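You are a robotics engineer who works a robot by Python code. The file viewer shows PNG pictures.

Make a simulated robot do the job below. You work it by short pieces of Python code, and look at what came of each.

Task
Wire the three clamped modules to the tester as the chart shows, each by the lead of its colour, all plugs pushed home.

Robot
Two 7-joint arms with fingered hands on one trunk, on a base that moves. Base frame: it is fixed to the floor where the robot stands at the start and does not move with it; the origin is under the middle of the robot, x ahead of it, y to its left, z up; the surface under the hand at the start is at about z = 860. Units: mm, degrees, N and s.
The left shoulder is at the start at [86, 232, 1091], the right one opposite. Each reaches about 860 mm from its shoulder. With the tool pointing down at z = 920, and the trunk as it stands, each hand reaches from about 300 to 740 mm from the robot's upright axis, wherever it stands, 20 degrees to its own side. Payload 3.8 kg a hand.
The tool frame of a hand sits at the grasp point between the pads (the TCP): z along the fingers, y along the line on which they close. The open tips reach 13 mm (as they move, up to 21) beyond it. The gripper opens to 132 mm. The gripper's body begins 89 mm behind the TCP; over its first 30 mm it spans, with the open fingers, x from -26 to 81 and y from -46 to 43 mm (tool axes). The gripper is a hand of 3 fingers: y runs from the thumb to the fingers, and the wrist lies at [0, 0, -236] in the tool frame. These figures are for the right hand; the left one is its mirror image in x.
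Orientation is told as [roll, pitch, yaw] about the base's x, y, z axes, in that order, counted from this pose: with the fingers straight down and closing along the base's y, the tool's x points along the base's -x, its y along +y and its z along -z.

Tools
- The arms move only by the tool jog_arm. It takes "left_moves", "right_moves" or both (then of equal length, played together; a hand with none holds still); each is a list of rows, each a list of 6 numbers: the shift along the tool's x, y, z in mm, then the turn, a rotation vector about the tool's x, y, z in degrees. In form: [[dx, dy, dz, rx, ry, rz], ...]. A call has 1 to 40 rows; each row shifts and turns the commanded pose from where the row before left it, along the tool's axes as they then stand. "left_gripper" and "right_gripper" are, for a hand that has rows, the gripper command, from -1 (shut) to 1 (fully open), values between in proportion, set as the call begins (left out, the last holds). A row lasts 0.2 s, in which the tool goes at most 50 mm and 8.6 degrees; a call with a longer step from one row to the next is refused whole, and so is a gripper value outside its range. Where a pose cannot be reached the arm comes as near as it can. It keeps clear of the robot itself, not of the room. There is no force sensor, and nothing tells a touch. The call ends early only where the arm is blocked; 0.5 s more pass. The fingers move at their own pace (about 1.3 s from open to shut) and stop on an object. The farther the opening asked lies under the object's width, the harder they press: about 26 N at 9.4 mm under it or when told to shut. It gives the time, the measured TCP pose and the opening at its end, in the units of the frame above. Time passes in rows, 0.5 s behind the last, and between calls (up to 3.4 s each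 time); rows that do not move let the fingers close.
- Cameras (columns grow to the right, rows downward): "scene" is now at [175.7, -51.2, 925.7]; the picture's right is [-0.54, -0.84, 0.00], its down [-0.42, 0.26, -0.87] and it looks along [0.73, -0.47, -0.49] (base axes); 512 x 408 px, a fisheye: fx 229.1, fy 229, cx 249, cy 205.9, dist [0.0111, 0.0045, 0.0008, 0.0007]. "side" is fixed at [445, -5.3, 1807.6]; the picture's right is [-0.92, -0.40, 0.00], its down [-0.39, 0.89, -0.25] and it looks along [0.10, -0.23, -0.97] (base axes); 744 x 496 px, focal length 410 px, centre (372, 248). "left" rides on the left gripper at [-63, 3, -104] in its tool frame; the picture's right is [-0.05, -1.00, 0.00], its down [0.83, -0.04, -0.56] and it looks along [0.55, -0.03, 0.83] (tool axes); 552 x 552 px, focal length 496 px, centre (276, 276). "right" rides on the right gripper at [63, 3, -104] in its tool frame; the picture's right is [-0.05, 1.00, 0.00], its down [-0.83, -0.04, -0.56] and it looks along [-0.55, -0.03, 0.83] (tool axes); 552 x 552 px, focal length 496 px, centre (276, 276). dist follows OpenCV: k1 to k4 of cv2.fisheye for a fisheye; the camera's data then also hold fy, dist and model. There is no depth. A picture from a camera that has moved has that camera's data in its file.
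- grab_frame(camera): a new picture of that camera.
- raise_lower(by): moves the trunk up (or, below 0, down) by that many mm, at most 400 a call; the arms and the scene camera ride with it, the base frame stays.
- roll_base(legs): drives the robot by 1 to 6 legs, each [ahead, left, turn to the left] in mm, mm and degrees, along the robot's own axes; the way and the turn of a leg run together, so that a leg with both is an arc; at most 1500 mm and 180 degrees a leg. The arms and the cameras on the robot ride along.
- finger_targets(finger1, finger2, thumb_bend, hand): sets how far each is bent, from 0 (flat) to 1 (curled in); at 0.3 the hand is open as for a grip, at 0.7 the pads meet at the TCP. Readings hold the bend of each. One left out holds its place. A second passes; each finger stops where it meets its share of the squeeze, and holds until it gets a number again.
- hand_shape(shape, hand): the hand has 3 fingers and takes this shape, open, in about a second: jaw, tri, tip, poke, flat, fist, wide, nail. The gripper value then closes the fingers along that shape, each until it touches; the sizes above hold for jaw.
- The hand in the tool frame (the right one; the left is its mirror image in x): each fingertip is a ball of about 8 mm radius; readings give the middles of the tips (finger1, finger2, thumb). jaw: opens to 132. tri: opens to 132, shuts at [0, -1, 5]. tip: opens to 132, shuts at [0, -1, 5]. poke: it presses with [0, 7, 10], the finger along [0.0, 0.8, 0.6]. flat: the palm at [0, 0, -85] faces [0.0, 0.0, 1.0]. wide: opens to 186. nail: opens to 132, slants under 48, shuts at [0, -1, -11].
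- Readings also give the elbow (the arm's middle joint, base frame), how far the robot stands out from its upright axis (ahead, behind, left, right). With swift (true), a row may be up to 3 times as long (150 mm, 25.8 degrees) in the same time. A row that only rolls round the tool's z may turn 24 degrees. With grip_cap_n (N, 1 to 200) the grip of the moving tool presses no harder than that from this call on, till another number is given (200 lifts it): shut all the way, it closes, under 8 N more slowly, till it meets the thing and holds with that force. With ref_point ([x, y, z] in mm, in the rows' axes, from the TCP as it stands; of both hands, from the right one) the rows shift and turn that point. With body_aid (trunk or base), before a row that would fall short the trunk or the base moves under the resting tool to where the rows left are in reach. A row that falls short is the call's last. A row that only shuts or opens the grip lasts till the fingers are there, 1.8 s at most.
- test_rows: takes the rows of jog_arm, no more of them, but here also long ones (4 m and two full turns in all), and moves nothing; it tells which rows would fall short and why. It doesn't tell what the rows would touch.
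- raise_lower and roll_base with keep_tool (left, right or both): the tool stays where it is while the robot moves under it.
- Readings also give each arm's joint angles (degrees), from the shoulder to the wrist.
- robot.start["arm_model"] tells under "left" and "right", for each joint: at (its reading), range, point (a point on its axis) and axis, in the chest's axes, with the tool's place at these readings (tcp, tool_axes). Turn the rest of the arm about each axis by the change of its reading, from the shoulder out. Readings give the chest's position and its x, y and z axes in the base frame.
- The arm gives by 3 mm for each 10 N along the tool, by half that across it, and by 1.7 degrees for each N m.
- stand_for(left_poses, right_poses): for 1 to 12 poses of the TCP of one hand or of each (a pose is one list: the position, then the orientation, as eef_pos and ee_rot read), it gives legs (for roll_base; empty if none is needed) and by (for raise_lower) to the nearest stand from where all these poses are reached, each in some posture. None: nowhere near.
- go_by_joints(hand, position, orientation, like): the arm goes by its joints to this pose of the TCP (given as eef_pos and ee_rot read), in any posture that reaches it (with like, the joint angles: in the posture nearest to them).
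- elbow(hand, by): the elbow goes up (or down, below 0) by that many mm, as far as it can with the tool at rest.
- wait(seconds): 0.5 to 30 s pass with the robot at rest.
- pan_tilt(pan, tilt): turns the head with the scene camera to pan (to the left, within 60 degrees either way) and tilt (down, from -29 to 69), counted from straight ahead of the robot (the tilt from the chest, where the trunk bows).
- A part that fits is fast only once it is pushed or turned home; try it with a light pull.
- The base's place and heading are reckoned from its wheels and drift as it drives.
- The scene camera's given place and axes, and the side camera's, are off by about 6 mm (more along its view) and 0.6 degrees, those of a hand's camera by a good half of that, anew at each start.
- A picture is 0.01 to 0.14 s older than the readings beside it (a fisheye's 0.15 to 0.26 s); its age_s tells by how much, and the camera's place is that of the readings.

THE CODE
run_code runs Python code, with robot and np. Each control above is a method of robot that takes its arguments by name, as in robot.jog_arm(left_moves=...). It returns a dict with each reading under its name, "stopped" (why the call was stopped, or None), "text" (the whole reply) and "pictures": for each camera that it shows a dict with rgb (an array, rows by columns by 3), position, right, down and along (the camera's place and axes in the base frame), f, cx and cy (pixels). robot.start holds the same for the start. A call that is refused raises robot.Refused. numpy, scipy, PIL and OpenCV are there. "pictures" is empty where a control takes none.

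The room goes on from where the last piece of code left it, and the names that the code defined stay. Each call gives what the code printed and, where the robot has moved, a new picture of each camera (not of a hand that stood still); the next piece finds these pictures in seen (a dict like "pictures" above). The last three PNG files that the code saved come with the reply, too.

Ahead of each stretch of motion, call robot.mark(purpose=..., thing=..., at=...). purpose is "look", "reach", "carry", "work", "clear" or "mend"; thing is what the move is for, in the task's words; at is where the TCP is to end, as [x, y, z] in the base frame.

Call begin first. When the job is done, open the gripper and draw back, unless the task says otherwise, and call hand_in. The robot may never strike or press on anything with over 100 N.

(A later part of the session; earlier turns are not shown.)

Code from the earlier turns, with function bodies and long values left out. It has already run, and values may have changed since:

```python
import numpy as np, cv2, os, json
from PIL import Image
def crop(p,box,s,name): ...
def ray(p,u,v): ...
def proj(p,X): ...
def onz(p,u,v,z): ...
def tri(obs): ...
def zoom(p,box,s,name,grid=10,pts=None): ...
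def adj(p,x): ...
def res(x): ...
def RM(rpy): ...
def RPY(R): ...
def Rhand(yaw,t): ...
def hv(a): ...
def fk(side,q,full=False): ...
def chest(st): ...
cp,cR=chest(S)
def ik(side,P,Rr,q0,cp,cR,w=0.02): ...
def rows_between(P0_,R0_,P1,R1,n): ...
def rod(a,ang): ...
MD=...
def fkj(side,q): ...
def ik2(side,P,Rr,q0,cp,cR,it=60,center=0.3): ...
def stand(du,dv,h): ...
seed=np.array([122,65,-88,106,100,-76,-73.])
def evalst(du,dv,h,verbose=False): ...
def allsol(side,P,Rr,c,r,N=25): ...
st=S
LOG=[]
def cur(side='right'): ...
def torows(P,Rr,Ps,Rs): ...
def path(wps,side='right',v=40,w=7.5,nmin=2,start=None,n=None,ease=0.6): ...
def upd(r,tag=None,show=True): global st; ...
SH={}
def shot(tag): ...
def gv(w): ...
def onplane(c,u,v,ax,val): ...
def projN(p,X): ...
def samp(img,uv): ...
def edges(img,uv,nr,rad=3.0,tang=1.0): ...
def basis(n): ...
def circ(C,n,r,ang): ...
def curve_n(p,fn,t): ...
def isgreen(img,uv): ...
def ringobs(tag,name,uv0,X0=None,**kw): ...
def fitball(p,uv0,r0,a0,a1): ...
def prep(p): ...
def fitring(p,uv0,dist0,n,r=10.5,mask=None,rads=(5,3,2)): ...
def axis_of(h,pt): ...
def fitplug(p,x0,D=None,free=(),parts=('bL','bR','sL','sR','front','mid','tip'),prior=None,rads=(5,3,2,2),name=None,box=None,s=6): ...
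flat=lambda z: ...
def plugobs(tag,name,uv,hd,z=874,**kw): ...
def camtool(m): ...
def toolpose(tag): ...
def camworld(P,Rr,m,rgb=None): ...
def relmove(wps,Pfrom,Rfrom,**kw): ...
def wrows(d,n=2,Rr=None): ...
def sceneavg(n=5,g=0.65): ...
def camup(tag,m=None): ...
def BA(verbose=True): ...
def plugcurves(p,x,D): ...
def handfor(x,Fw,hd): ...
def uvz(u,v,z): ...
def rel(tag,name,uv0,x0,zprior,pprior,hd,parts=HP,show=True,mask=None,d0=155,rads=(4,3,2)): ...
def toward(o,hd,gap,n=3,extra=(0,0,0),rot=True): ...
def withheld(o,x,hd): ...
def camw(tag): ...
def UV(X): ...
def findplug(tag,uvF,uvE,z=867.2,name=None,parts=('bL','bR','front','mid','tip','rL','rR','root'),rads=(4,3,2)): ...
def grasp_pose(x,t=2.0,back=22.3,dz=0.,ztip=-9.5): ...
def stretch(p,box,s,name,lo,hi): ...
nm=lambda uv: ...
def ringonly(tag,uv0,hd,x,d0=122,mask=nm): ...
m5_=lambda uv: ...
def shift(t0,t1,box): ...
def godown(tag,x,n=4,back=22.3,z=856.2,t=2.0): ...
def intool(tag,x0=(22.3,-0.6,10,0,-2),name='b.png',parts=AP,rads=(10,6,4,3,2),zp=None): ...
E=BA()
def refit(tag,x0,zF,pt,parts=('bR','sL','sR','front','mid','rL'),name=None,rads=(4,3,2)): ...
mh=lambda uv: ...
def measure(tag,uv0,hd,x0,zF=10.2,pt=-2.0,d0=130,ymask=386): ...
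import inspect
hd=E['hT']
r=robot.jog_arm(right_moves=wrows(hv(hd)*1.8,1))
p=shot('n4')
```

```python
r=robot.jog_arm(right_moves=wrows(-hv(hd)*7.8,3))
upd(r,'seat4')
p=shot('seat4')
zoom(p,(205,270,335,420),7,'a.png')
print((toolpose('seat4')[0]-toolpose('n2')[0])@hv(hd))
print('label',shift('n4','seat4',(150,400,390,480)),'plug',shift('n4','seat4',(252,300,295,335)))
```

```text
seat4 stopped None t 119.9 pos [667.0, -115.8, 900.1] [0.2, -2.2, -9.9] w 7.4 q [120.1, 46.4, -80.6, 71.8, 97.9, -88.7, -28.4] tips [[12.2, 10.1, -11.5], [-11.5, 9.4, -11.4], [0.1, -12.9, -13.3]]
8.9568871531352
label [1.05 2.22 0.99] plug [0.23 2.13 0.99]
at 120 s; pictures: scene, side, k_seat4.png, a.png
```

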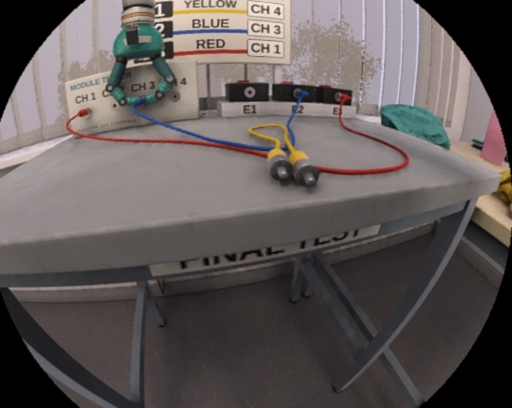

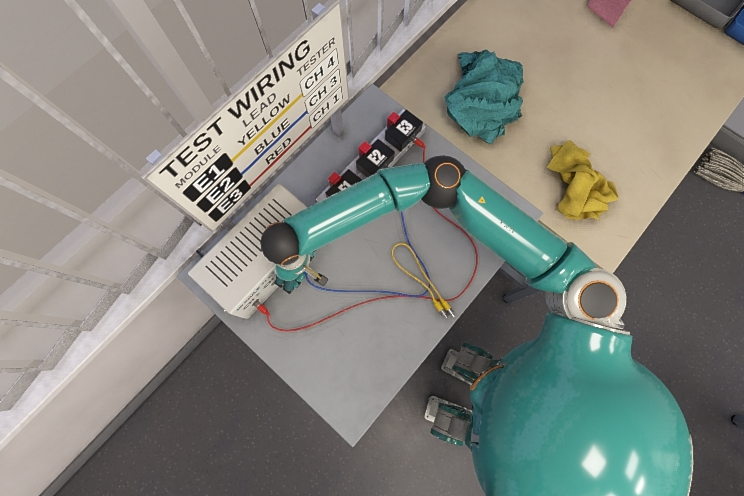

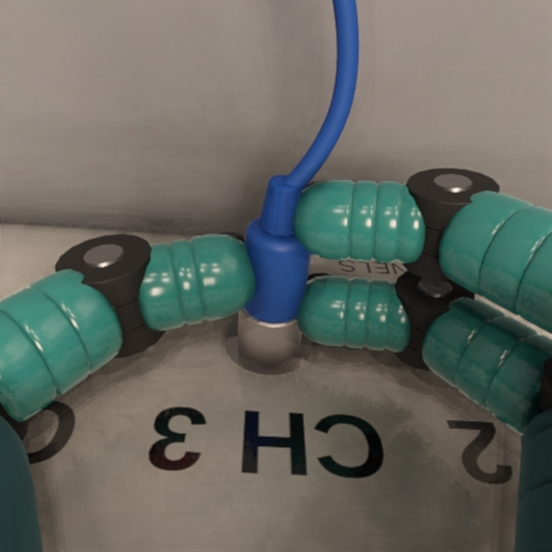

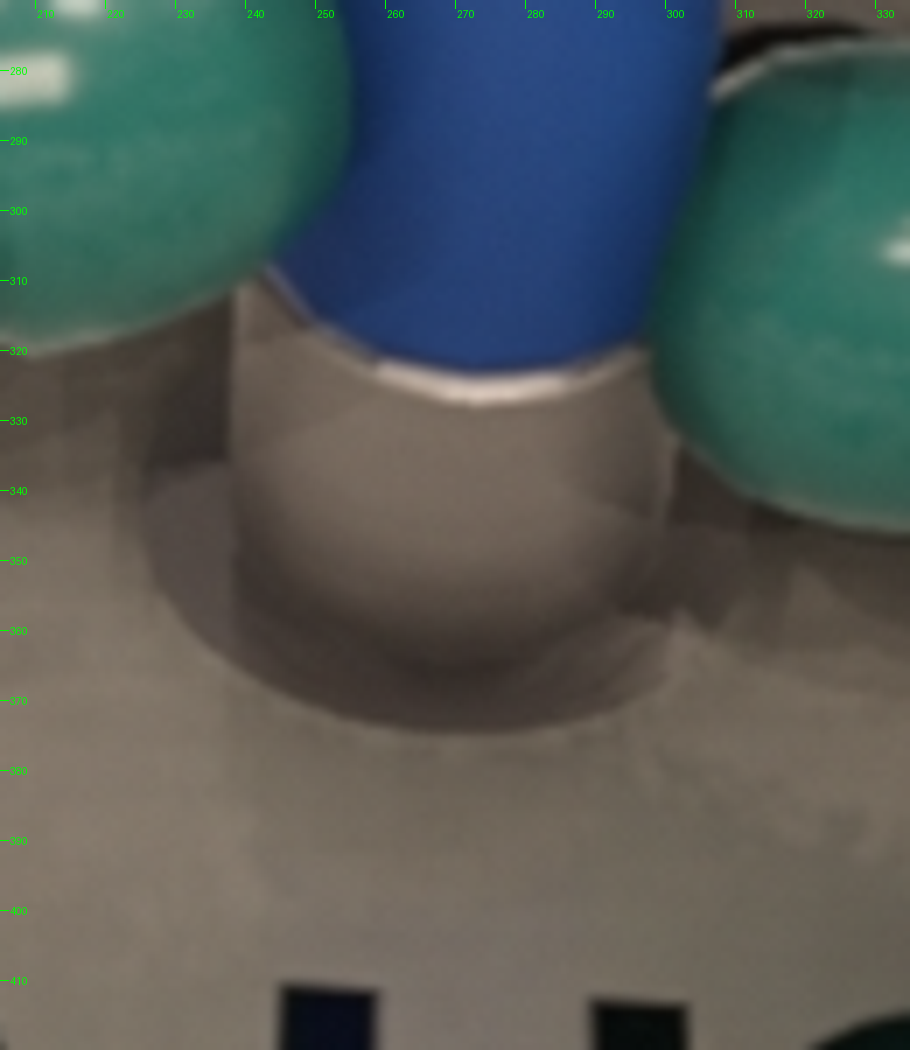

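```python
ps=robot.grab_frame(camera='side')['pictures']['side']
pl=robot.grab_frame(camera='left')['pictures']['left']
pc=robot.grab_frame(camera='scene')['pictures']['scene']
zoom(ps,(380,230,480,335),9,'a.png')
zoom(pl,(0,330,260,552),4,'b.png')
zoom(pc,(230,110,350,200),8,'c.png')
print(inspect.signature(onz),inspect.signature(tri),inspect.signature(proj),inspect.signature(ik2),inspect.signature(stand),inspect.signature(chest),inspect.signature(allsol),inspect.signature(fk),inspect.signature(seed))
```

```text
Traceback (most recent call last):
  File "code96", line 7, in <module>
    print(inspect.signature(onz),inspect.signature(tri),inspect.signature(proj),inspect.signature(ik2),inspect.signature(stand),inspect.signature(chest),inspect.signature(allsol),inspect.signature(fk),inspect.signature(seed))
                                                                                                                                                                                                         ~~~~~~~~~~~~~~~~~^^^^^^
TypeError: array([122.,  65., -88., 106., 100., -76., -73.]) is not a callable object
at 120 s; pictures: a.png, b.png, c.png
```

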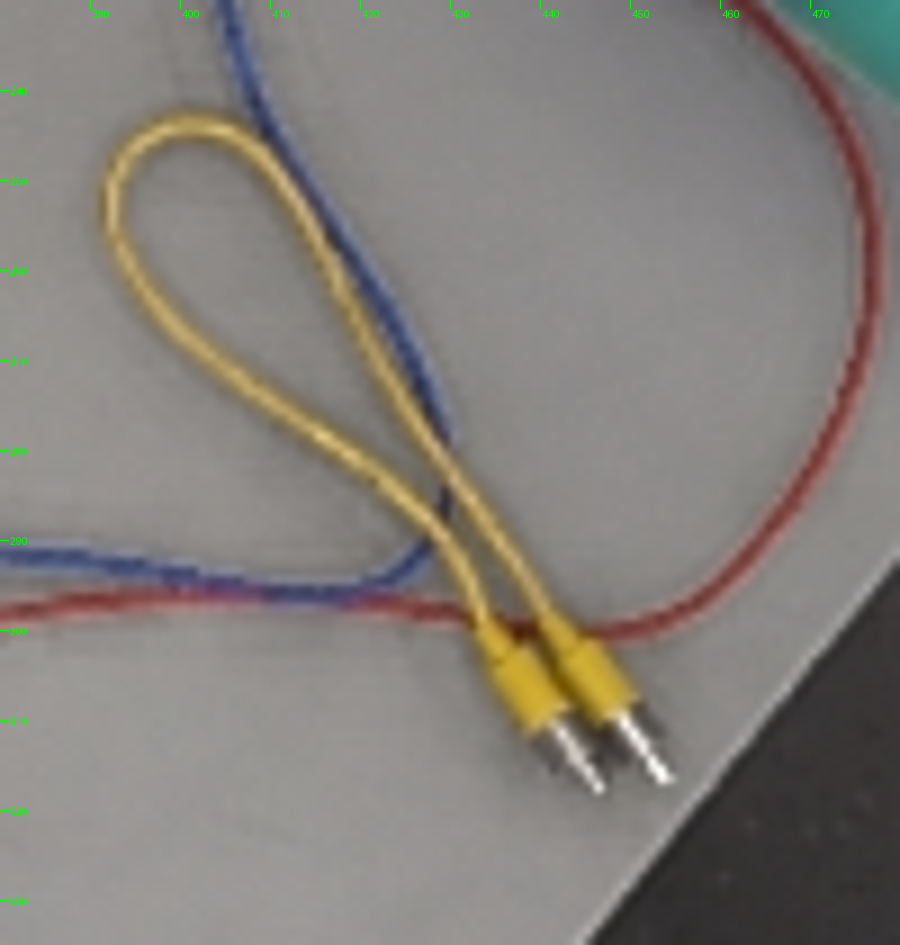

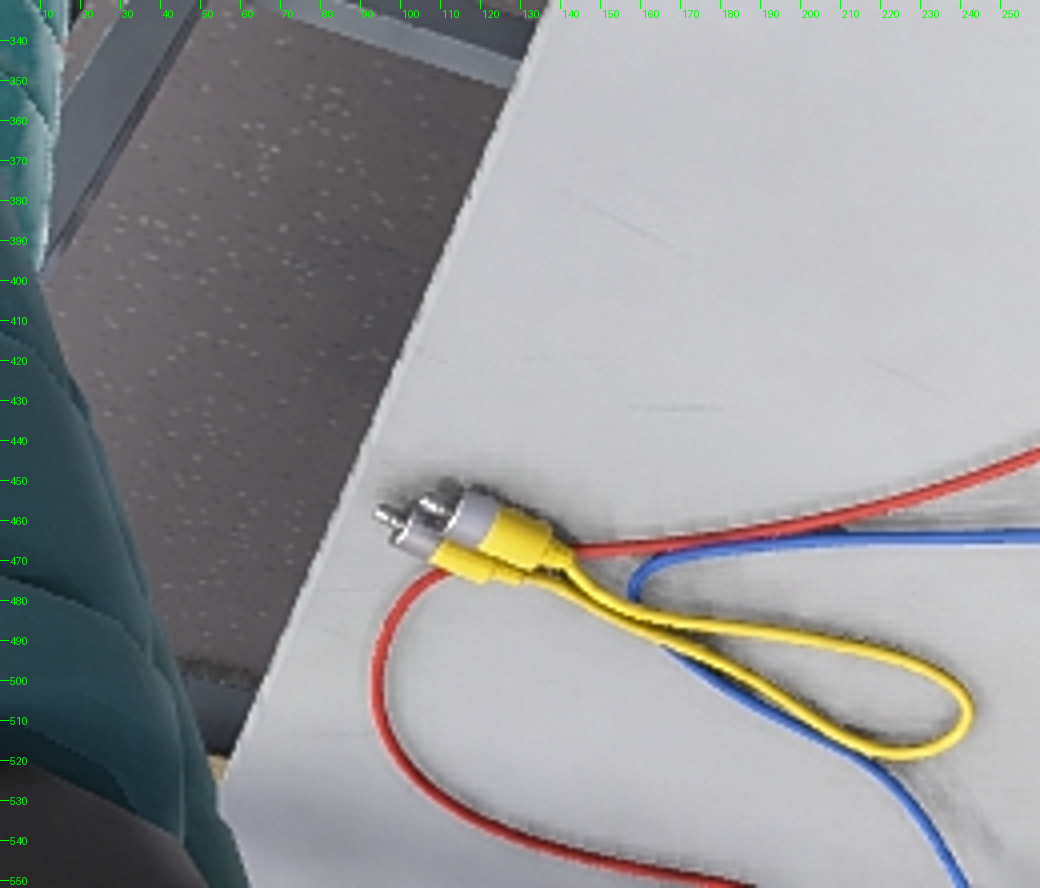

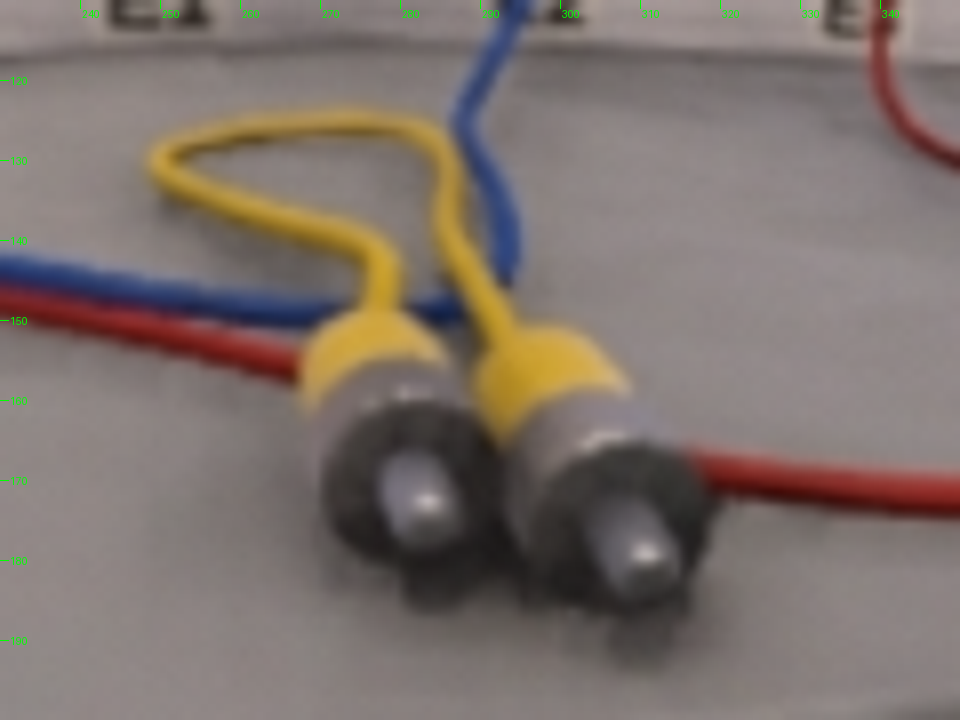

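```python
def pr(n,X): print(n,np.round(X,1),'uv',np.round(UV(X),1))
for n,uv,z in [('L tip',(446.7,318.2),867),('L bound',(441,309.7),870),('L end',(433.7,298.5),868),('R tip',(454.2,317),867),('R bound',(448.5,308.3),870),('R end',(441.3,298.2),868),
               ('loop far',(401,243.5),862),('loop left',(392,253),862),('cross',(429,285),865),('edge',(460,317),860),('edge2',(445,334.5),860),
               ('red1',(420,296.5),862),('red2',(448,300.3),862),('red3',(460,294),862),('red4',(470,281),862),('red5',(477,258),862),('blue1',(415,296),864),('blue2',(400,293.5),864),('blue3',(423,265),862),('blue4',(408,242),862)]:
    pr('side '+n,onz(ps,uv[0],uv[1],z))
for n,uv,z in [('L tip',(283,173),867),('R tip',(311,180),867),('L F',(281.5,170),867),('R F',(306.5,175.5),867)]:
    pr('scene '+n,onz(pc,uv[0],uv[1],z))
for n,uv,z in [('L tip',(105,454),867),('R tip',(94,457),867),('L end',(142,471),867),('R end',(130,474),867)]:
    pr('left '+n,onz(pl,uv[0],uv[1],z))
print(pc['position'],cp,cR)
```

```text
side L tip [ 321.  -145.1  867. ] uv [350.  -40.7 867. ]
side L bound [ 340.2 -157.4  870. ] uv [371.9 -46.5 870. ]
side L end [ 364.5 -174.8  868. ] uv [400.4 -55.7 868. ]
side R tip [ 306.4 -154.5  867. ] uv [338.8 -54.  867. ]
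side R bound [ 325.7 -167.2  870. ] uv [361.1 -60.2 870. ]
side R end [ 348.8 -182.5  868. ] uv [387.7 -67.8 868. ]
side loop far [ 483.7 -267.2  862. ] uv [ 542.  -107.5  862. ]
side loop left [ 494.3 -237.1  862. ] uv [543.  -75.6 862. ]
side cross [ 385.7 -200.2  865. ] uv [428.3 -73.5 865. ]
side edge [ 293.2 -160.9  860. ] uv [328.2 -64.1 860. ]
side edge2 [ 310.6 -110.5  860. ] uv [329.5 -10.8 860. ]
side red1 [ 394.7 -167.6  862. ] uv [427.  -39.6 862. ]
side red2 [ 332.3 -185.2  862. ] uv [372.8 -75.5 862. ]
side red3 [ 312. -210.  862.] uv [ 361.1 -105.2  862. ]
side red4 [ 301.3 -247.9  862. ] uv [ 362.4 -144.6  862. ]
side red5 [ 305.1 -306.3  862. ] uv [ 383.8 -199.1  862. ]
side blue1 [ 405.8 -163.7  864. ] uv [436.4 -32.5 864. ]
side blue2 [ 439.8 -155.2  864. ] uv [466.2 -14.1 864. ]
side blue3 [ 416.  -239.5  862. ] uv [ 469.1 -101.7  862. ]
side blue4 [ 469.8 -277.4  862. ] uv [ 531.9 -121.4  862. ]
scene L tip [ 337.5 -163.8  867. ] uv [371.3 -53.4 867. ]
scene R tip [ 318.7 -171.9  867. ] uv [355.9 -66.9 867. ]
scene L F [ 342.5 -166.7  867. ] uv [377.  -54.6 867. ]
scene R F [ 325.9 -175.   867. ] uv [363.6 -67.6 867. ]
left L tip [ 326.9 -140.4  867. ] uv [354.1 -34.3 867. ]
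left R tip [ 313.6 -148.   867. ] uv [343.7 -45.6 867. ]
left L end [ 370.1 -167.9  867. ] uv [403.6 -47.4 867. ]
left R end [ 355.3 -176.1  867. ] uv [392.  -59.7 867. ]
[227.3 -67.  923.2] [  40.7    0.2 1074.8] [[ 0.89  0.    0.45]
 [ 0.    1.    0.  ]
 [-0.45  0.    0.89]]
at 120 s; pictures: none, as the robot has not moved
```

```python
print(SH['b5'].keys(), [ (k,type(v)) for k,v in SH['b5'].items()])
zoom(SH['b6']['p'],(100,150,460,400),3,'a.png',grid=20)
zoom(SH['b5']['p'],(100,150,460,400),3,'b.png',grid=20)
Image.fromarray(pl['rgb']).resize((1104,1104),Image.BICUBIC).save('c.png')
print(type(LOG),len(LOG))
for l in (LOG if isinstance(LOG,list) else LOG.items()):
    try:
        tag,s=l if isinstance(l,tuple) else (None,l)
        print(tag,s['t'],s['right_shape'],s['right_gripper_width'],s['right_fingertips'],s['right_bend'],s['right_eef_pos'],s['right_ee_rot'])
    except Exception as e: print(e,str(l)[:200]); break
```

```text
dict_keys(['p', 'P', 'R', 'tips', 'w']) [('p', <class 'dict'>), ('P', <class 'numpy.ndarray'>), ('R', <class 'numpy.ndarray'>), ('tips', <class 'numpy.ndarray'>), ('w', <class 'float'>)]
<class 'list'> 0
at 120 s; pictures: a.png, b.png, c.png
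```

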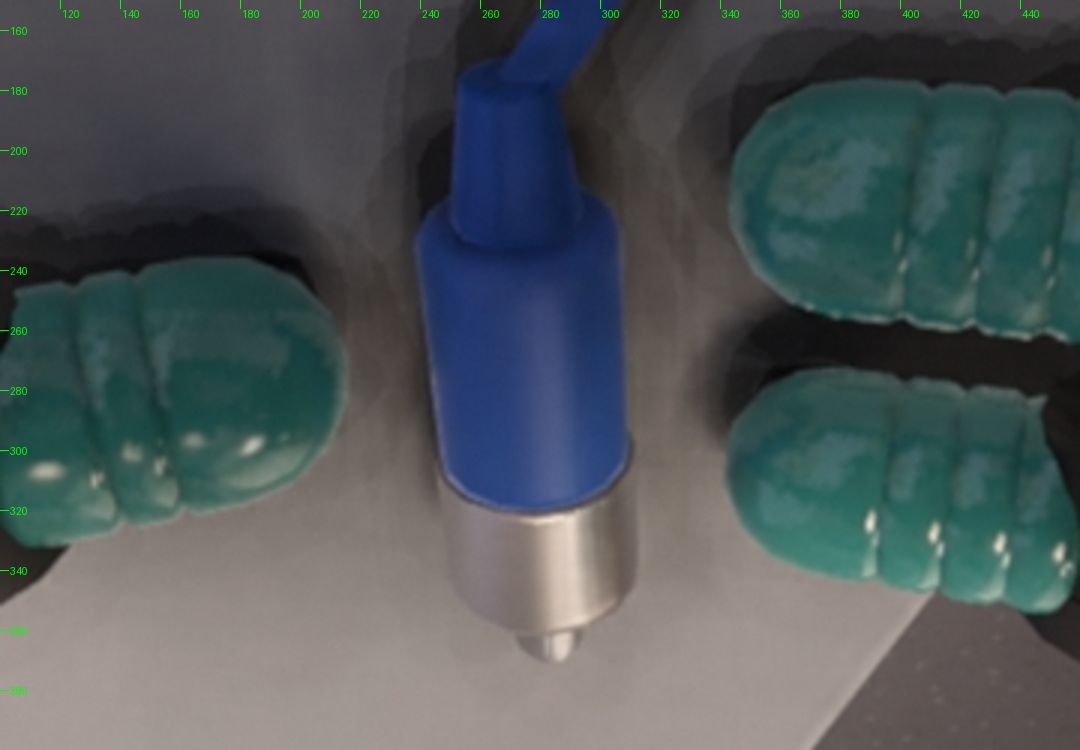

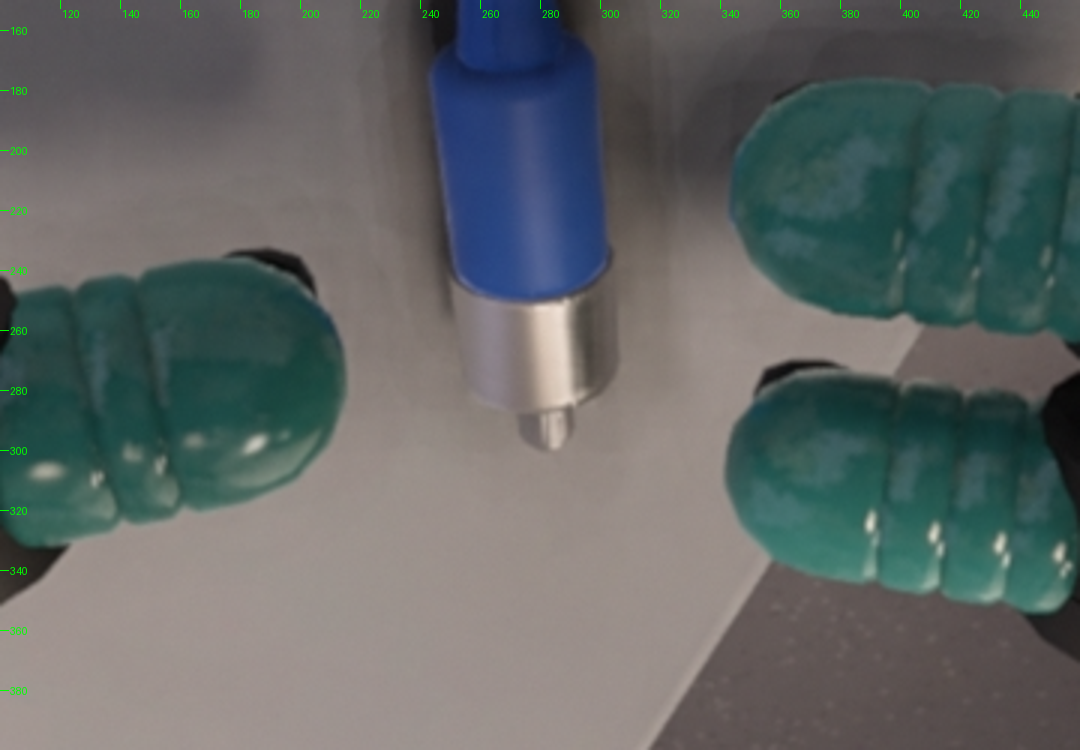

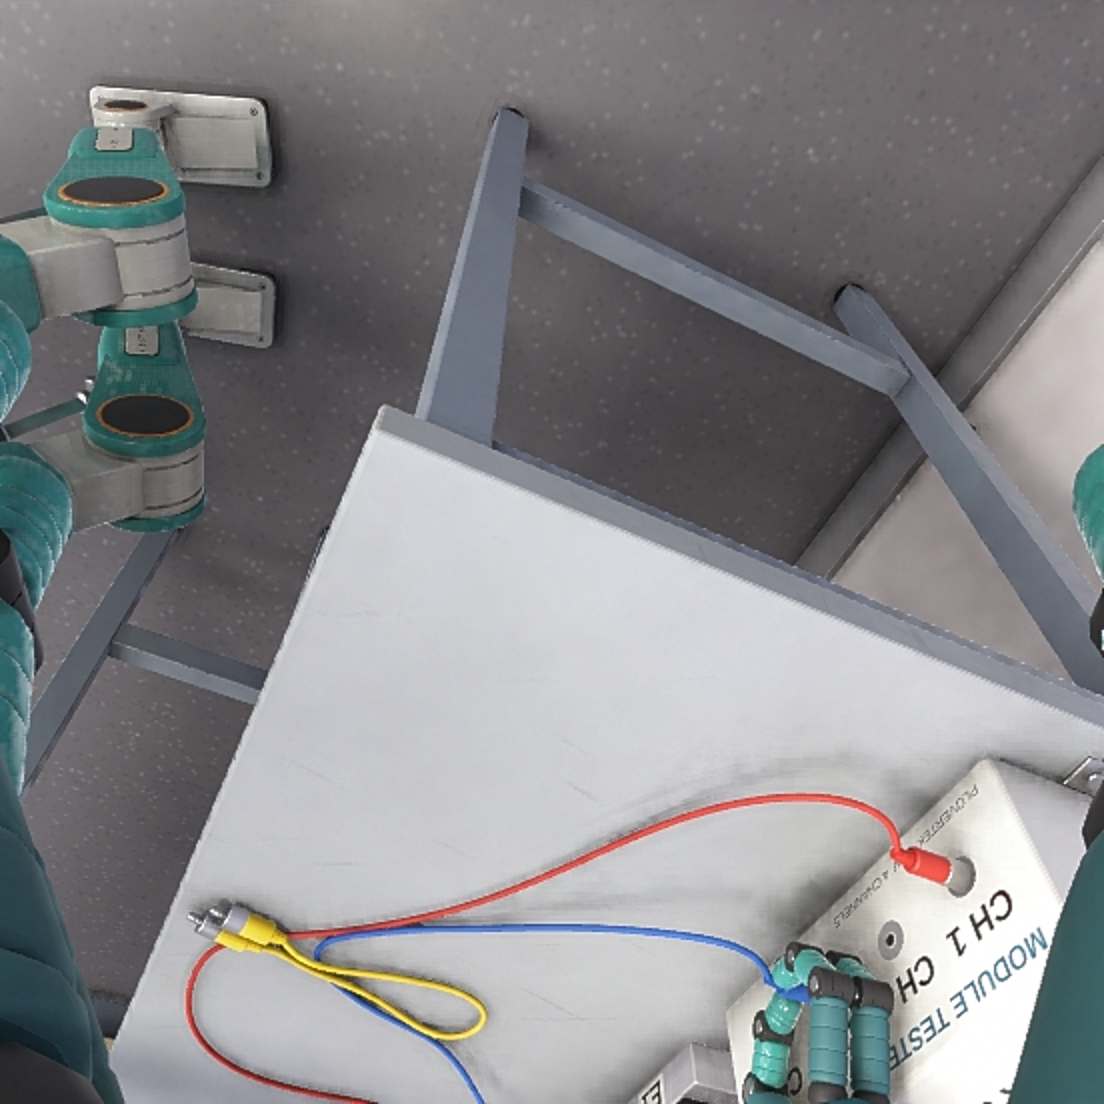

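```python
qn=np.array(st['right_joint angles'],float)
cN,RN=chest(st)
print(cN,stand(55,0,0)[0])
print(ik2('right',uvz(362,-21,857),Rhand(-125,2),qn,cN,RN))
print(np.round(MD['right']['rg'],0))
def chain(poses,c,R,q=None,nsub=6):
    q=qn.copy() if q is None else q
    out=[]
    prev=poses[0]
    for ps_ in poses:
        for k in range(1,nsub+1):
            a=np.array(prev)+(np.array(ps_)-np.array(prev))*k/nsub
            res_=ik2('right',uvz(*a[:3]),RM([a[4] if len(a)>4 else 0,-2,a[3]]),q,c,R)
            q=res_[0]
        out.append(res_); prev=ps_
    return out
for du_,dv_ in [(55,0),(20,0),(0,0),(-30,0),(0,60),(0,-60)]:
    c,R=stand(du_,dv_,0)
    print('stand',du_,dv_)
    seq=[(668,93,930,-10),(500,20,930,-70),(400,-40,900,-125),(362,-21,857,-125),(520,10,900,-50),(670,33,900,-10),(500,0,930,70),(380,-20,857,146),(500,-70,900,60),(670,-112,900,-10)]
    for s_,o_ in zip(seq,chain(seq,c,R)): print('  ',s_,np.round(o_[0]),[np.round(v,1) for v in o_[1:]])
```

```text
.52, -405.09, 1167.95]))
[[ -66.  170.]
 [ -23.  147.]
 [-147.  147.]
 [   2.  144.]
 [-164.  164.]
 [-115.  115.]
 [-172.  172.]]
stand 55 0
   (668, 93, 930, -10) [128.  47. -91.  70. 107. -86. -30.] [np.float64(0.0), np.float64(29.2), array([ 442.9, -322.1, 1173.6])]
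   (500, 20, 930, -70) [130.  65. -86. 118. 107. -85.  60.] [np.float64(0.0), np.float64(26.0), array([ 398.4, -411.6, 1194.3])]
   (400, -40, 900, -125) [126.  72. -83. 142. 106. -81. 131.] [np.float64(0.0), np.float64(1.8), array([ 376.3, -448.2, 1183.2])]
   (362, -21, 857, -125) [125.  62. -88. 144.  97. -76. 144.] [np.float64(15.2), np.float64(0.0), array([ 411.6, -404.4, 1169.6])]
   (520, 10, 900, -50) [126.  66. -87. 117. 102. -82.  37.] [np.float64(0.0), np.float64(26.5), array([ 397.8, -422.8, 1176.9])]
   (670, 33, 900, -10) [124.  57. -90.  81. 104. -83. -30.] [np.float64(0.0), np.float64(32.2), array([ 427. , -379.1, 1160.5])]
   (500, 0, 930, 70) [126.  71. -82. 122. 107. -83. -83.] [np.float64(0.0), np.float64(22.4), array([ 380.3, -443.4, 1183.2])]
   (380, -20, 857, 146) [ 118.   66.  -83.  144.   96.  -78. -133.] [np.float64(0.0), np.float64(0.1), array([ 401.3, -430.8, 1146.8])]
   (500, -70, 900, 60) [118.  84. -80. 130. 102. -82. -78.] [np.float64(0.0), np.float64(14.0), array([ 332. , -498.9, 1162.4])]
   (670, -112, 900, -10) [119.  79. -88.  95. 102. -83. -39.] [np.float64(0.0), np.float64(31.8), array([ 353.4, -482.2, 1158.2])]
stand 20 0
   (668, 93, 930, -10) [128.  43. -92.  58. 107. -87. -38.] [np.float64(0.0), np.float64(27.9), array([ 416. , -290.6, 1165.3])]
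   (500, 20, 930, -70) [129.  64. -88. 112. 107. -85.  53.] [np.float64(0.0), np.float64(30.1), array([ 366.1, -400.7, 1192. ])]
   (400, -40, 900, -125) [125.  74. -84. 137. 105. -82. 123.] [np.float64(0.0), np.float64(7.4), array([ 336.7, -446.5, 1179.8])]
   (362, -21, 857, -125) [123.  66. -88. 141.  97. -77. 135.] [np.float64(0.0), np.float64(3.0), array([ 368.3, -412.7, 1164. ])]
   (520, 10, 900, -50) [125.  66. -89. 111. 102. -82.  31.] [np.float64(0.0), np.float64(32.7), array([ 366.5, -410.4, 1174.4])]
   (670, 33, 900, -10) [123.  53. -91.  71. 104. -84. -37.] [np.float64(0.0), np.float64(31.3), array([ 402.3, -351.1, 1154.4])]
   (500, 0, 930, 70) [126.  70. -84. 115. 107. -83. -89.] [np.float64(0.0), np.float64(29.1), array([ 348.9, -431.1, 1181.5])]
   (380, -20, 857, 146) [ 116.   69.  -82.  139.   97.  -79. -141.] [np.float64(0.0), np.float64(5.4), array([ 358.7, -433.9, 1143.4])]
   (500, -70, 900, 60) [118.  83. -82. 123. 102. -82. -84.] [np.float64(0.0), np.float64(21.0), array([ 303.4, -484.6, 1162.1])]
   (670, -112, 900, -10) [119.  75. -89.  85. 103. -83. -45.] [np.float64(0.0), np.float64(31.6), array([ 336.5, -456. , 1155.7])]
stand 0 0
   (668, 93, 930, -10) [127.  39. -92.  50. 107. -88. -43.] [np.float64(0.0), np.float64(26.7), array([ 400.9, -267.9, 1158.6])]
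   (500, 20, 930, -70) [129.  64. -88. 108. 106. -85.  49.] [np.float64(0.0), np.float64(29.9), array([ 348.6, -392.9, 1190.7])]
   (400, -40, 900, -125) [125.  75. -85. 133. 105. -82. 119.] [np.float64(0.0), np.float64(10.8), array([ 315.6, -443.2, 1178.3])]
   (362, -21, 857, -125) [122.  67. -88. 138.  97. -78. 131.] [np.float64(0.0), np.float64(6.0), array([ 344.6, -414.3, 1161.8])]
   (520, 10, 900, -50) [125.  65. -89. 106. 103. -82.  27.] [np.float64(0.0), np.float64(32.6), array([ 349.5, -401.9, 1172.9])]
   (670, 33, 900, -10) [123.  50. -91.  63. 105. -84. -42.] [np.float64(0.0), np.float64(30.6), array([ 388.8, -332.2, 1149.9])]
   (500, 0, 930, 70) [126.  70. -85. 111. 107. -84. -93.] [np.float64(0.0), np.float64(31.4), array([ 332. , -422.8, 1180.6])]
   (380, -20, 857, 146) [ 115.   70.  -82.  135.   97.  -79. -146.] [np.float64(0.0), np.float64(8.7), array([ 336.1, -433.2, 1140.7])]
   (500, -70, 900, 60) [118.  82. -83. 119. 103. -82. -88.] [np.float64(0.0), np.float64(25.2), array([ 288.3, -475.4, 1161.8])]
   (670, -112, 900, -10) [119.  72. -90.  79. 103. -84. -48.] [np.float64(0.0), np.float64(31.3), array([ 327.6, -439.4, 1153.6])]
stand -30 0
   (668, 93, 930, -10) [126.  32. -90.  31. 106. -91. -54.] [np.float64(0.0), np.float64(23.6), array([ 377.5, -217.6, 1142.2])]
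   (500, 20, 930, -70) [129.  63. -90. 101. 106. -85.  44.] [np.float64(0.0), np.float64(29.7), array([ 323.6, -379.3, 1188.6])]
   (400, -40, 900, -125) [124.  75. -86. 128. 104. -83. 113.] [np.float64(0.0), np.float64(16.2), array([ 286. , -436. , 1176.5])]
   (362, -21, 857, -125) [121.  69. -88. 133.  98. -78. 124.] [np.float64(0.0), np.float64(10.9), array([ 311.1, -413.2, 1159.2])]
   (520, 10, 900, -50) [125.  64. -90. 100. 103. -83.  21.] [np.float64(0.0), np.float64(32.3), array([ 325.2, -387.3, 1170.4])]
   (670, 33, 900, -10) [122.  45. -91.  51. 105. -86. -49.] [np.float64(0.0), np.float64(29.0), array([ 369.3, -297.3, 1140.5])]
   (500, 0, 930, 70) [126.  69. -86. 104. 107. -84. -98.] [np.float64(0.0), np.float64(31.0), array([ 308. , -408.4, 1179. ])]
   (380, -20, 857, 146) [ 114.   71.  -81.  130.   97.  -80. -152.] [np.float64(0.0), np.float64(13.9), array([ 304.4, -429.3, 1135.6])]
   (500, -70, 900, 60) [119.  80. -85. 112. 103. -82. -93.] [np.float64(0.0), np.float64(31.8), array([ 267. , -460.3, 1161. ])]
   (670, -112, 900, -10) [119.  68. -91.  68. 104. -84. -54.] [np.float64(0.0), np.float64(30.6), array([ 315.4, -411.1, 1149.1])]
stand 0 60
   (668, 93, 930, -10) [126.  51. -92.  63. 107. -87. -42.] [np.float64(0.0), np.float64(28.2), array([ 403.7, -272.7, 1166.7])]
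   (500, 20, 930, -70) [127.  75. -87. 114. 106. -86.  46.] [np.float64(0.0), np.float64(29.1), array([ 332. , -384.5, 1186.1])]
   (400, -40, 900, -125) [119.  87. -80. 139. 105. -84. 112.] [np.float64(0.0), np.float64(5.1), array([ 281. , -435.5, 1167.7])]
   (362, -21, 857, -125) [116.  80. -84. 144.  96. -80. 125.] [np.float64(8.7), np.float64(0.0), array([ 313.7, -415. , 1152.5])]
   (520, 10, 900, -50) [122.  75. -88. 113. 102. -83.  23.] [np.float64(0.0), np.float64(31.0), array([ 331.9, -391.9, 1169.4])]
   (670, 33, 900, -10) [122.  60. -91.  72. 104. -84. -43.] [np.float64(0.0), np.float64(31.2), array([ 384.8, -325.3, 1153.4])]
   (500, 0, 930, 70) [123.  80. -83. 117. 106. -85. -98.] [np.float64(0.0), np.float64(27.5), array([ 310.4, -410.2, 1175.3])]
   (380, -20, 857, 146) [ 106.   82.  -74.  142.   97.  -82. -152.] [np.float64(0.0), np.float64(2.3), array([ 302.5, -429.8, 1129.2])]
   (500, -70, 900, 60) [112.  92. -78. 122. 103. -83. -95.] [np.float64(0.0), np.float64(22.0), array([ 257.7, -453.2, 1155.9])]
   (670, -112, 900, -10) [117.  80. -88.  81. 103. -84. -54.] [np.float64(0.0), np.float64(31.0), array([ 316.2, -412.9, 1151.9])]
stand 0 -60
   (668, 93, 930, -10) [127.  22. -88.  24. 104. -93. -51.] [np.float64(0.0), np.float64(21.7), array([ 383.2, -230.5, 1136.5])]
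   (500, 20, 930, -70) [131.  54. -89.  99. 107. -85.  51.] [np.float64(0.0), np.float64(30.2), array([ 356.1, -396.3, 1191.9])]
   (400, -40, 900, -125) [128.  63. -87. 125. 105. -81. 123.] [np.float64(0.0), np.float64(18.6), array([ 335.5, -445.6, 1184.4])]
   (362, -21, 857, -125) [125.  56. -89. 129.  99. -77. 133.] [np.float64(0.0), np.float64(15.0), array([ 357.7, -413. , 1166. ])]
   (520, 10, 900, -50) [127.  55. -90.  98. 104. -82.  29.] [np.float64(0.0), np.float64(32.7), array([ 358.2, -406.5, 1173.5])]
   (670, 33, 900, -10) [124.  39. -91.  51. 105. -86. -43.] [np.float64(0.0), np.float64(29.0), array([ 385.8, -327.8, 1141.6])]
   (500, 0, 930, 70) [128.  59. -86. 103. 107. -83. -90.] [np.float64(0.0), np.float64(31.9), array([ 344.9, -429.2, 1183. ])]
   (380, -20, 857, 146) [ 119.   58.  -84.  127.   98.  -78. -142.] [np.float64(0.0), np.float64(17.0), array([ 353.5, -433.7, 1144. ])]
   (500, -70, 900, 60) [122.  71. -86. 113. 103. -81. -82.] [np.float64(0.0), np.float64(30.6), array([ 311.9, -488.8, 1166.1])]
   (670, -112, 900, -10) [121.  64. -91.  74. 104. -84. -44.] [np.float64(0.0), np.float64(31.3), array([ 337.5, -458. , 1153.9])]
at 120 s; pictures: none, as the robot has not moved
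```

```python
for k,s in SH.items(): print(k,s['w'],np.round(s['tips'][0],1),np.round(s['tips'][2],1),np.round(s['P']))
for z in (700,800,860): pr('beige corner',onz(ps,620,255,z))
for uv in [(445,345),(440,380),(425,400),(425,430)]: pr('foot',onz(ps,uv[0],uv[1],50))
for uv in [(505,298),(510,270)]: pr('leg',onz(ps,uv[0],uv[1],0))
```

```text
h1 132.0 [11.6 74.5  5.1] [  0.4 -74.9   4.8] [ 565. -160. 1005.]
h2 46.1 [11.1 25.   5.4] [ -0.8 -39.    4.4] [ 577. -154.  918.]
h2b 46.1 [11.1 25.   5.4] [ -0.8 -39.    4.4] [ 577. -154.  918.]
Traceback (most recent call last):
  File "code101", line 1, in <module>
    for k,s in SH.items(): print(k,s['w'],np.round(s['tips'][0],1),np.round(s['tips'][2],1),np.round(s['P']))
                                   ~^^^^^
KeyError: 'w'
at 120 s; pictures: none, as the robot has not moved
```

```python
for k,s in SH.items():
    if 'w' in s: print(k,s['w'],np.round(s['tips'][0],1),np.round(s['tips'][2],1),np.round(s['P']))
for z in (700,800,860): pr('beige corner',onz(ps,620,255,z))
for uv in [(445,345),(440,380),(425,400),(425,430)]: pr('foot',onz(ps,uv[0],uv[1],50))
for uv in [(505,298),(510,270)]: pr('leg',onz(ps,uv[0],uv[1],0))
zoom(SH['h2']['p'],(0,100,552,500),2,'a.png',grid=50)
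```

```text
h1 132.0 [11.6 74.5  5.1] [  0.4 -74.9   4.8] [ 565. -160. 1005.]
h2 46.1 [11.1 25.   5.4] [ -0.8 -39.    4.4] [ 577. -154.  918.]
h2b 46.1 [11.1 25.   5.4] [ -0.8 -39.    4.4] [ 577. -154.  918.]
h3 26.1 [12.4 21.1  5.2] [ -0.2 -22.3   3.6] [ 579. -152.  885.]
h4 26.1 [12.4 21.1  5.2] [ -0.2 -22.3   3.6] [ 578. -150.  879.]
g1 1.3 [11.   8.   6.1] [ -0.6 -12.4   3.9] [ 578. -150.  880.]
h5 24.3 [12.  18.8  4.8] [  0.  -20.7   4.6] [ 580. -147.  876.]
g2 10.7 [12.1 13.4  4.1] [  0.1 -13.5   4.2] [ 579. -147.  876.]
l1 8.8 [12.  12.7  5.3] [ -0.3 -10.5   2.7] [ 580. -147.  933.]
c1 8.8 [12.  12.7  5.3] [ -0.3 -10.5   2.7] [ 505. -505.  921.]
c2 8.8 [12.  12.7  5.3] [ -0.3 -10.5   2.7] [ 524. -506.  918.]
i1 3.5 [11.7  7.   3.2] [ 0.1 -1.4 -0.3] [ 531. -509.  920.]
m1 131.1 [11.5 73.5  5. ] [  0.2 -76.2   3.8] [ 478. -478.  949.]
m1n 131.1 [11.5 73.5  5. ] [  0.2 -76.2   3.8] [ 478. -479.  949.]
m2 131.1 [11.5 73.5  5. ] [  0.2 -76.2   3.8] [ 477. -478.  874.]
m3 131.1 [11.5 73.5  5. ] [  0.2 -76.2   3.8] [ 417. -463.  875.]
m4 29.5 [ 11.   20.5 -10.5] [ -0.4 -26.  -11.8] [ 481. -502.  894.]
m5 25.4 [ 11.   20.5 -10.5] [  0.1 -22.4 -12.2] [ 470. -492.  864.]
m6 25.4 [ 11.   20.5 -10.5] [  0.1 -22.4 -12.2] [ 474. -493.  858.]
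m7 25.8 [ 12.   21.  -11.9] [  0.1 -22.4 -12.2] [ 474. -493.  858.]
g3 11.7 [ 12.8  13.  -11. ] [  0.1 -16.  -12.1] [ 473. -493.  857.]
c3 7.9 [ 11.7  11.3 -11. ] [ -0.2 -12.9 -13. ] [ 513. -504.  899.]
c4 7.8 [ 11.7  11.3 -11. ] [ -0.2 -12.9 -13. ] [ 524. -506.  900.]
i2 7.4 [ 11.7  11.3 -11. ] [ -0.2 -12.9 -13. ] [ 531. -507.  901.]
i3 6.4 [ 11.7  11.3 -11. ] [ -0.2 -12.9 -13. ] [ 534. -510.  899.]
i4 6.2 [ 11.7  11.3 -11. ] [ -0.2 -12.9 -13. ] [ 541. -510.  901.]
i5 6.2 [ 11.7  11.3 -11. ] [ -0.2 -12.9 -13. ] [ 541. -510.  901.]
i6 6.1 [ 12.8  11.1 -10.7] [ -0.4 -13.5 -11.6] [ 540. -510.  901.]
seat1 26.0 [ 11.5  20.6 -10.6] [ -0.2 -22.1 -12.5] [ 539. -510.  900.]
r1 26.8 [ 11.5  20.6 -10.6] [ -0.1 -22.5 -11.8] [ 543. -117.  886.]
r2 26.8 [ 11.5  20.6 -10.6] [ -0.1 -22.5 -11.8] [ 542. -112.  857.]
g4 8.2 [ 11.9   9.9 -11.9] [  0.6 -12.3 -12.7] [ 543. -116.  856.]
c5 6.4 [ 11.3  11.2 -11.2] [  0.6 -12.3 -12.7] [677.   6. 901.]
c6 6.4 [ 11.3  11.2 -11.2] [  0.6 -12.3 -12.7] [688.   3. 899.]
j1 5.9 [ 11.3  11.2 -11.2] [  0.6 -12.3 -12.7] [696.   2. 900.]
j2 6.0 [ 11.3  11.2 -11.2] [  0.6 -12.3 -12.7] [702.  -0. 900.]
j3 5.9 [ 11.3  11.2 -11.2] [  0.6 -12.3 -12.7] [702.  -0. 901.]
seat2 27.0 [ 12.1  21.7 -11.2] [ -0.3 -22.3 -12. ] [702.  -0. 898.]
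b1 132.0 [11.7 74.7  6.5] [  0.2 -75.2   5. ] [493. -74. 945.]
b2 132.0 [11.7 74.7  6.5] [  0.2 -75.2   5. ] [497. -66. 879.]
b3 27.3 [ 11.8  19.6 -11.1] [ -0.1 -23.1 -12.2] [443. -68. 897.]
b4 26.7 [ 12.1  20.8 -11. ] [  0.2 -22.1 -11.5] [439. -69. 857.]
g5 8.7 [ 11.4  11.1 -12.1] [  0.1 -13.  -13.2] [442. -68. 857.]
c7 7.8 [ 12.1  10.4 -11.1] [  0.1 -13.  -13.2] [ 548. -404.  900.]
c8 7.8 [ 12.1  10.4 -11.1] [  0.1 -13.  -13.2] [ 556. -404.  900.]
k1 7.8 [ 12.1  10.4 -11.1] [  0.1 -13.  -13.2] [ 561. -408.  900.]
k2 7.4 [ 12.1  10.4 -11.1] [  0.1 -13.  -13.2] [ 563. -408.  899.]
k3 6.3 [ 12.1  10.4 -11.1] [  0.4 -12.7 -13.2] [ 570. -411.  899.]
k4 6.3 [ 12.1  10.4 -11.1] [  0.4 -12.7 -13.2] [ 571. -411.  899.]
k5 5.6 [ 12.1  10.4 -11.1] [  0.4 -12.7 -13.2] [ 569. -411.  900.]
seat3 26.5 [ 11.3  20.9 -10.6] [  0.  -22.7 -11.6] [ 569. -411.  900.]
b5 26.6 [ 11.3  20.9 -10.6] [  0.  -22.7 -11.6] [378. -48. 885.]
b6 26.6 [ 11.3  20.9 -10.6] [  0.  -22.7 -11.6] [379. -49. 858.]
b7 9.7 [ 11.6  11.2 -12.5] [  0.3 -13.4 -13.7] [382. -49. 857.]
c9 7.8 [ 12.2  10.9 -11.2] [ -0.6 -13.8 -12.4] [ 642. -107.  900.]
n1 7.8 [ 12.2  10.9 -11.2] [ -0.6 -13.8 -12.4] [ 653. -110.  901.]
n2 7.7 [ 12.2  10.9 -11.2] [ -0.6 -13.8 -12.4] [ 659. -112.  900.]
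n3 7.3 [ 12.2  10.1 -11.5] [  0.1 -12.9 -13.3] [ 668. -116.  900.]
n4 7.3 [ 12.2  10.1 -11.5] [  0.1 -12.9 -13.3] [ 668. -116.  900.]
seat4 7.4 [ 12.2  10.1 -11.5] [  0.1 -12.9 -13.3] [ 667. -116.  900.]
beige corner [ -80.1 -524.9  700. ] uv [  83.2 -524.4  700. ]
beige corner [ -32.7 -478.   800. ] uv [ 114.1 -465.3  800. ]
beige corner [  -4.3 -449.8  860. ] uv [ 132.7 -429.8  860. ]
foot [ 180.2 -160.3   50. ] uv [220.5 -97.9  50. ]
foot [149. -22.  50.] uv [148.6  24.3  50. ]
foot [176.6  74.1  50. ] uv [145.7 124.3  50. ]
foot [135.1 178.6  50. ] uv [ 74.4 211.2  50. ]
leg [   2.4 -459.4    0. ] uv [ 142.  -436.9    0. ]
leg [  22.8 -587.9    0. ] uv [ 200.5 -553.2    0. ]
at 120 s; pictures: a.png
```

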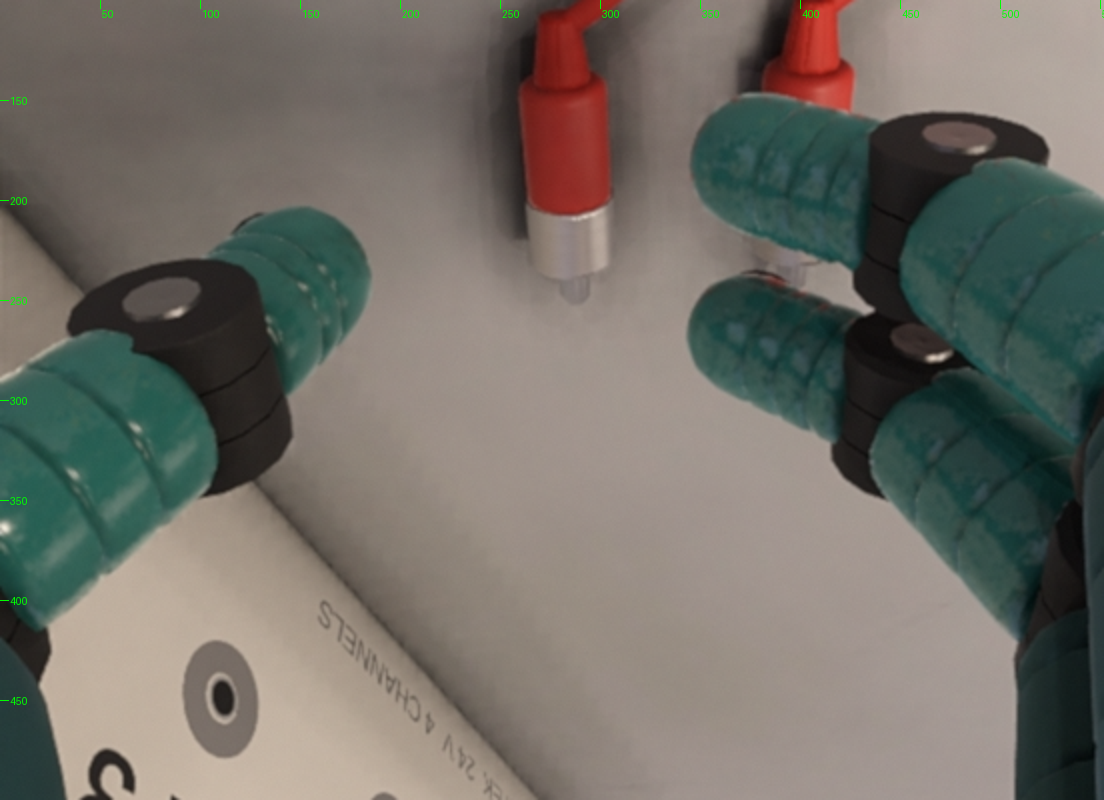

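```python
Pc_,Rc_=cur()
goal=uvz(615,80,940)
robot.mark(purpose='clear',thing='blue plug in CH3',at=[float(v) for v in goal])
r=robot.jog_arm(right_moves=[[0]*6],right_gripper=gv(26)); upd(r,'o4')
Pc_,Rc_=cur(); rr=RPY(Rc_)
wps=[list(Pc_+np.array([0,0,22.]))+list(rr), list(Pc_-hv(hd)*18+np.array([0,0,37.]))+[0,-1.5,rr[2]-2], list(goal)+[0,0,-17]]
rows=relmove(wps,Pc_,Rc_,v=25,w=7)
print(np.round(rows,1))
r=robot.jog_arm(right_moves=rows); upd(r,'o5')
p=shot('o5')
pl0=robot.grab_frame(camera='left')['pictures']['left']
```

```text
o4 stopped None t 121.3 pos [666.1, -116.3, 900.0] [0.4, -2.0, -10.1] w 25.7 q [120.1, 46.5, -80.6, 71.8, 98.0, -88.8, -28.4] tips [[13.2, 21.6, -11.7], [-11.3, 21.0, -11.2], [-0.1, -21.6, -11.6]]
[[ -0.6   0.1 -17.2   0.    0.    0. ]
 [ 14.2   2.7 -19.4   0.4   0.4   1.6]
 [ 23.3  -4.5  -3.9   0.1   0.9   2.9]
 [ 17.3  -4.5  -0.8   0.    0.7   2.3]]
o5 stopped None t 122.7 pos [609.0, -110.6, 939.4] [-0.2, 0.0, -17.1] w 26.5 q [123.3, 52.0, -78.7, 84.9, 102.6, -92.8, -12.5] tips [[13.2, 21.6, -11.7], [-11.3, 21.0, -11.2], [-0.1, -21.6, -11.6]]
at 123 s; pictures: scene, right, side, k_o5.png
```

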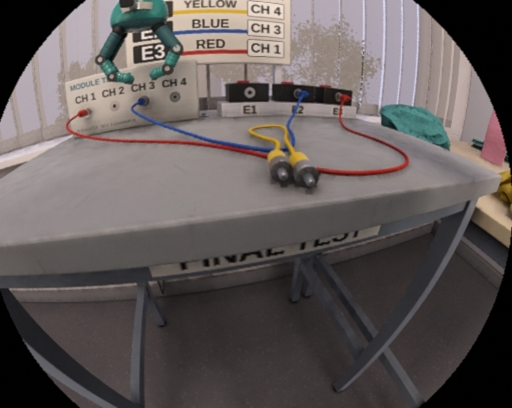

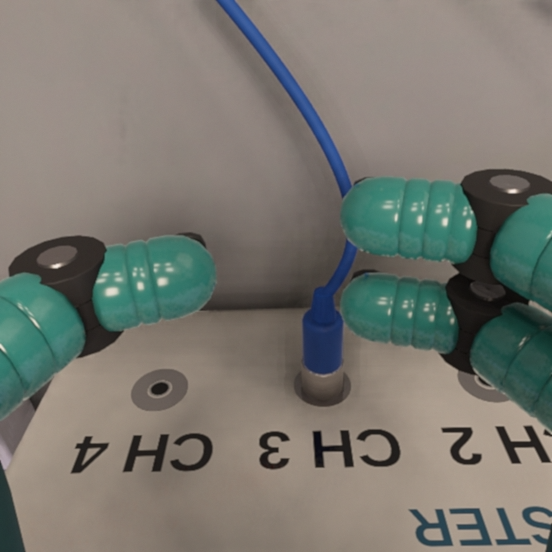

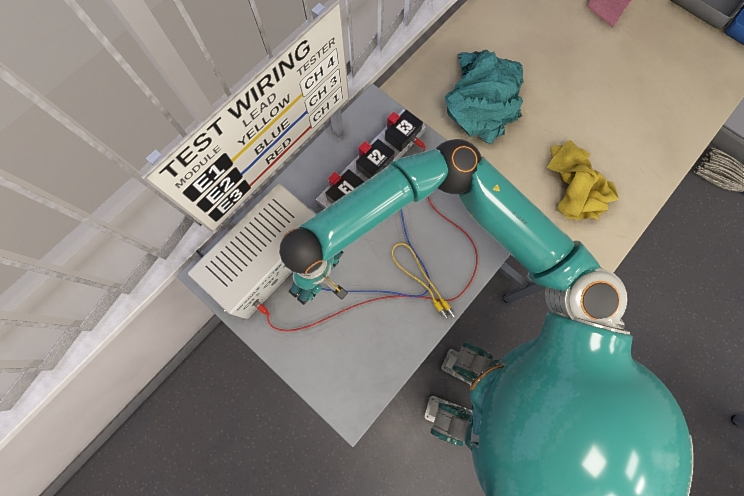

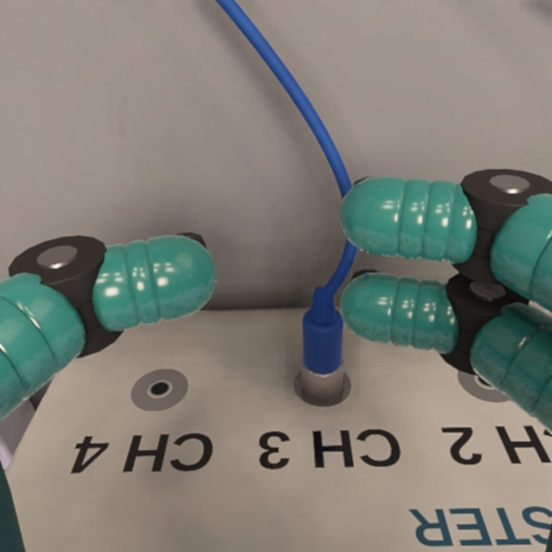

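```python
robot.mark(purpose='reach',thing='yellow lead, left plug',at=[float(v) for v in uvz(392,-12,905)])
r=robot.roll_base(legs=[[-65,-21,0]]); upd(r,'o6')
print(r['stopped'],r['robot x, y, heading'],r['chest position'])
p=shot('o6')
for n in ('CH2','CH3','CH4','E1'):
    print(n,np.round(proj(camw('o5'),E['so'][n]),1),np.round(proj(camw('o6'),E['so'][n]),1))
```

```text
o6 stopped None t 124.0 pos [543.9, -130.9, 939.9] [-0.2, -0.1, -16.9] w 26.5 q [123.3, 51.9, -78.7, 84.8, 102.7, -92.8, -12.6] tips [[13.2, 21.6, -11.7], [-11.3, 21.0, -11.2], [-0.1, -21.6, -11.6]]
None [-12.4, -34.2, -0.0] [27.8, -37.5, 1073.4]
CH2 [484.7 378.5] [553.  471.5]
CH3 [319.8 383.2] [410.9 474.9]
CH4 [157.9 387.9] [271.  478.2]
E1 [-222.6  398. ] [-59.2 485.4]
at 124 s; pictures: scene, right, left, side, k_o6.png
```

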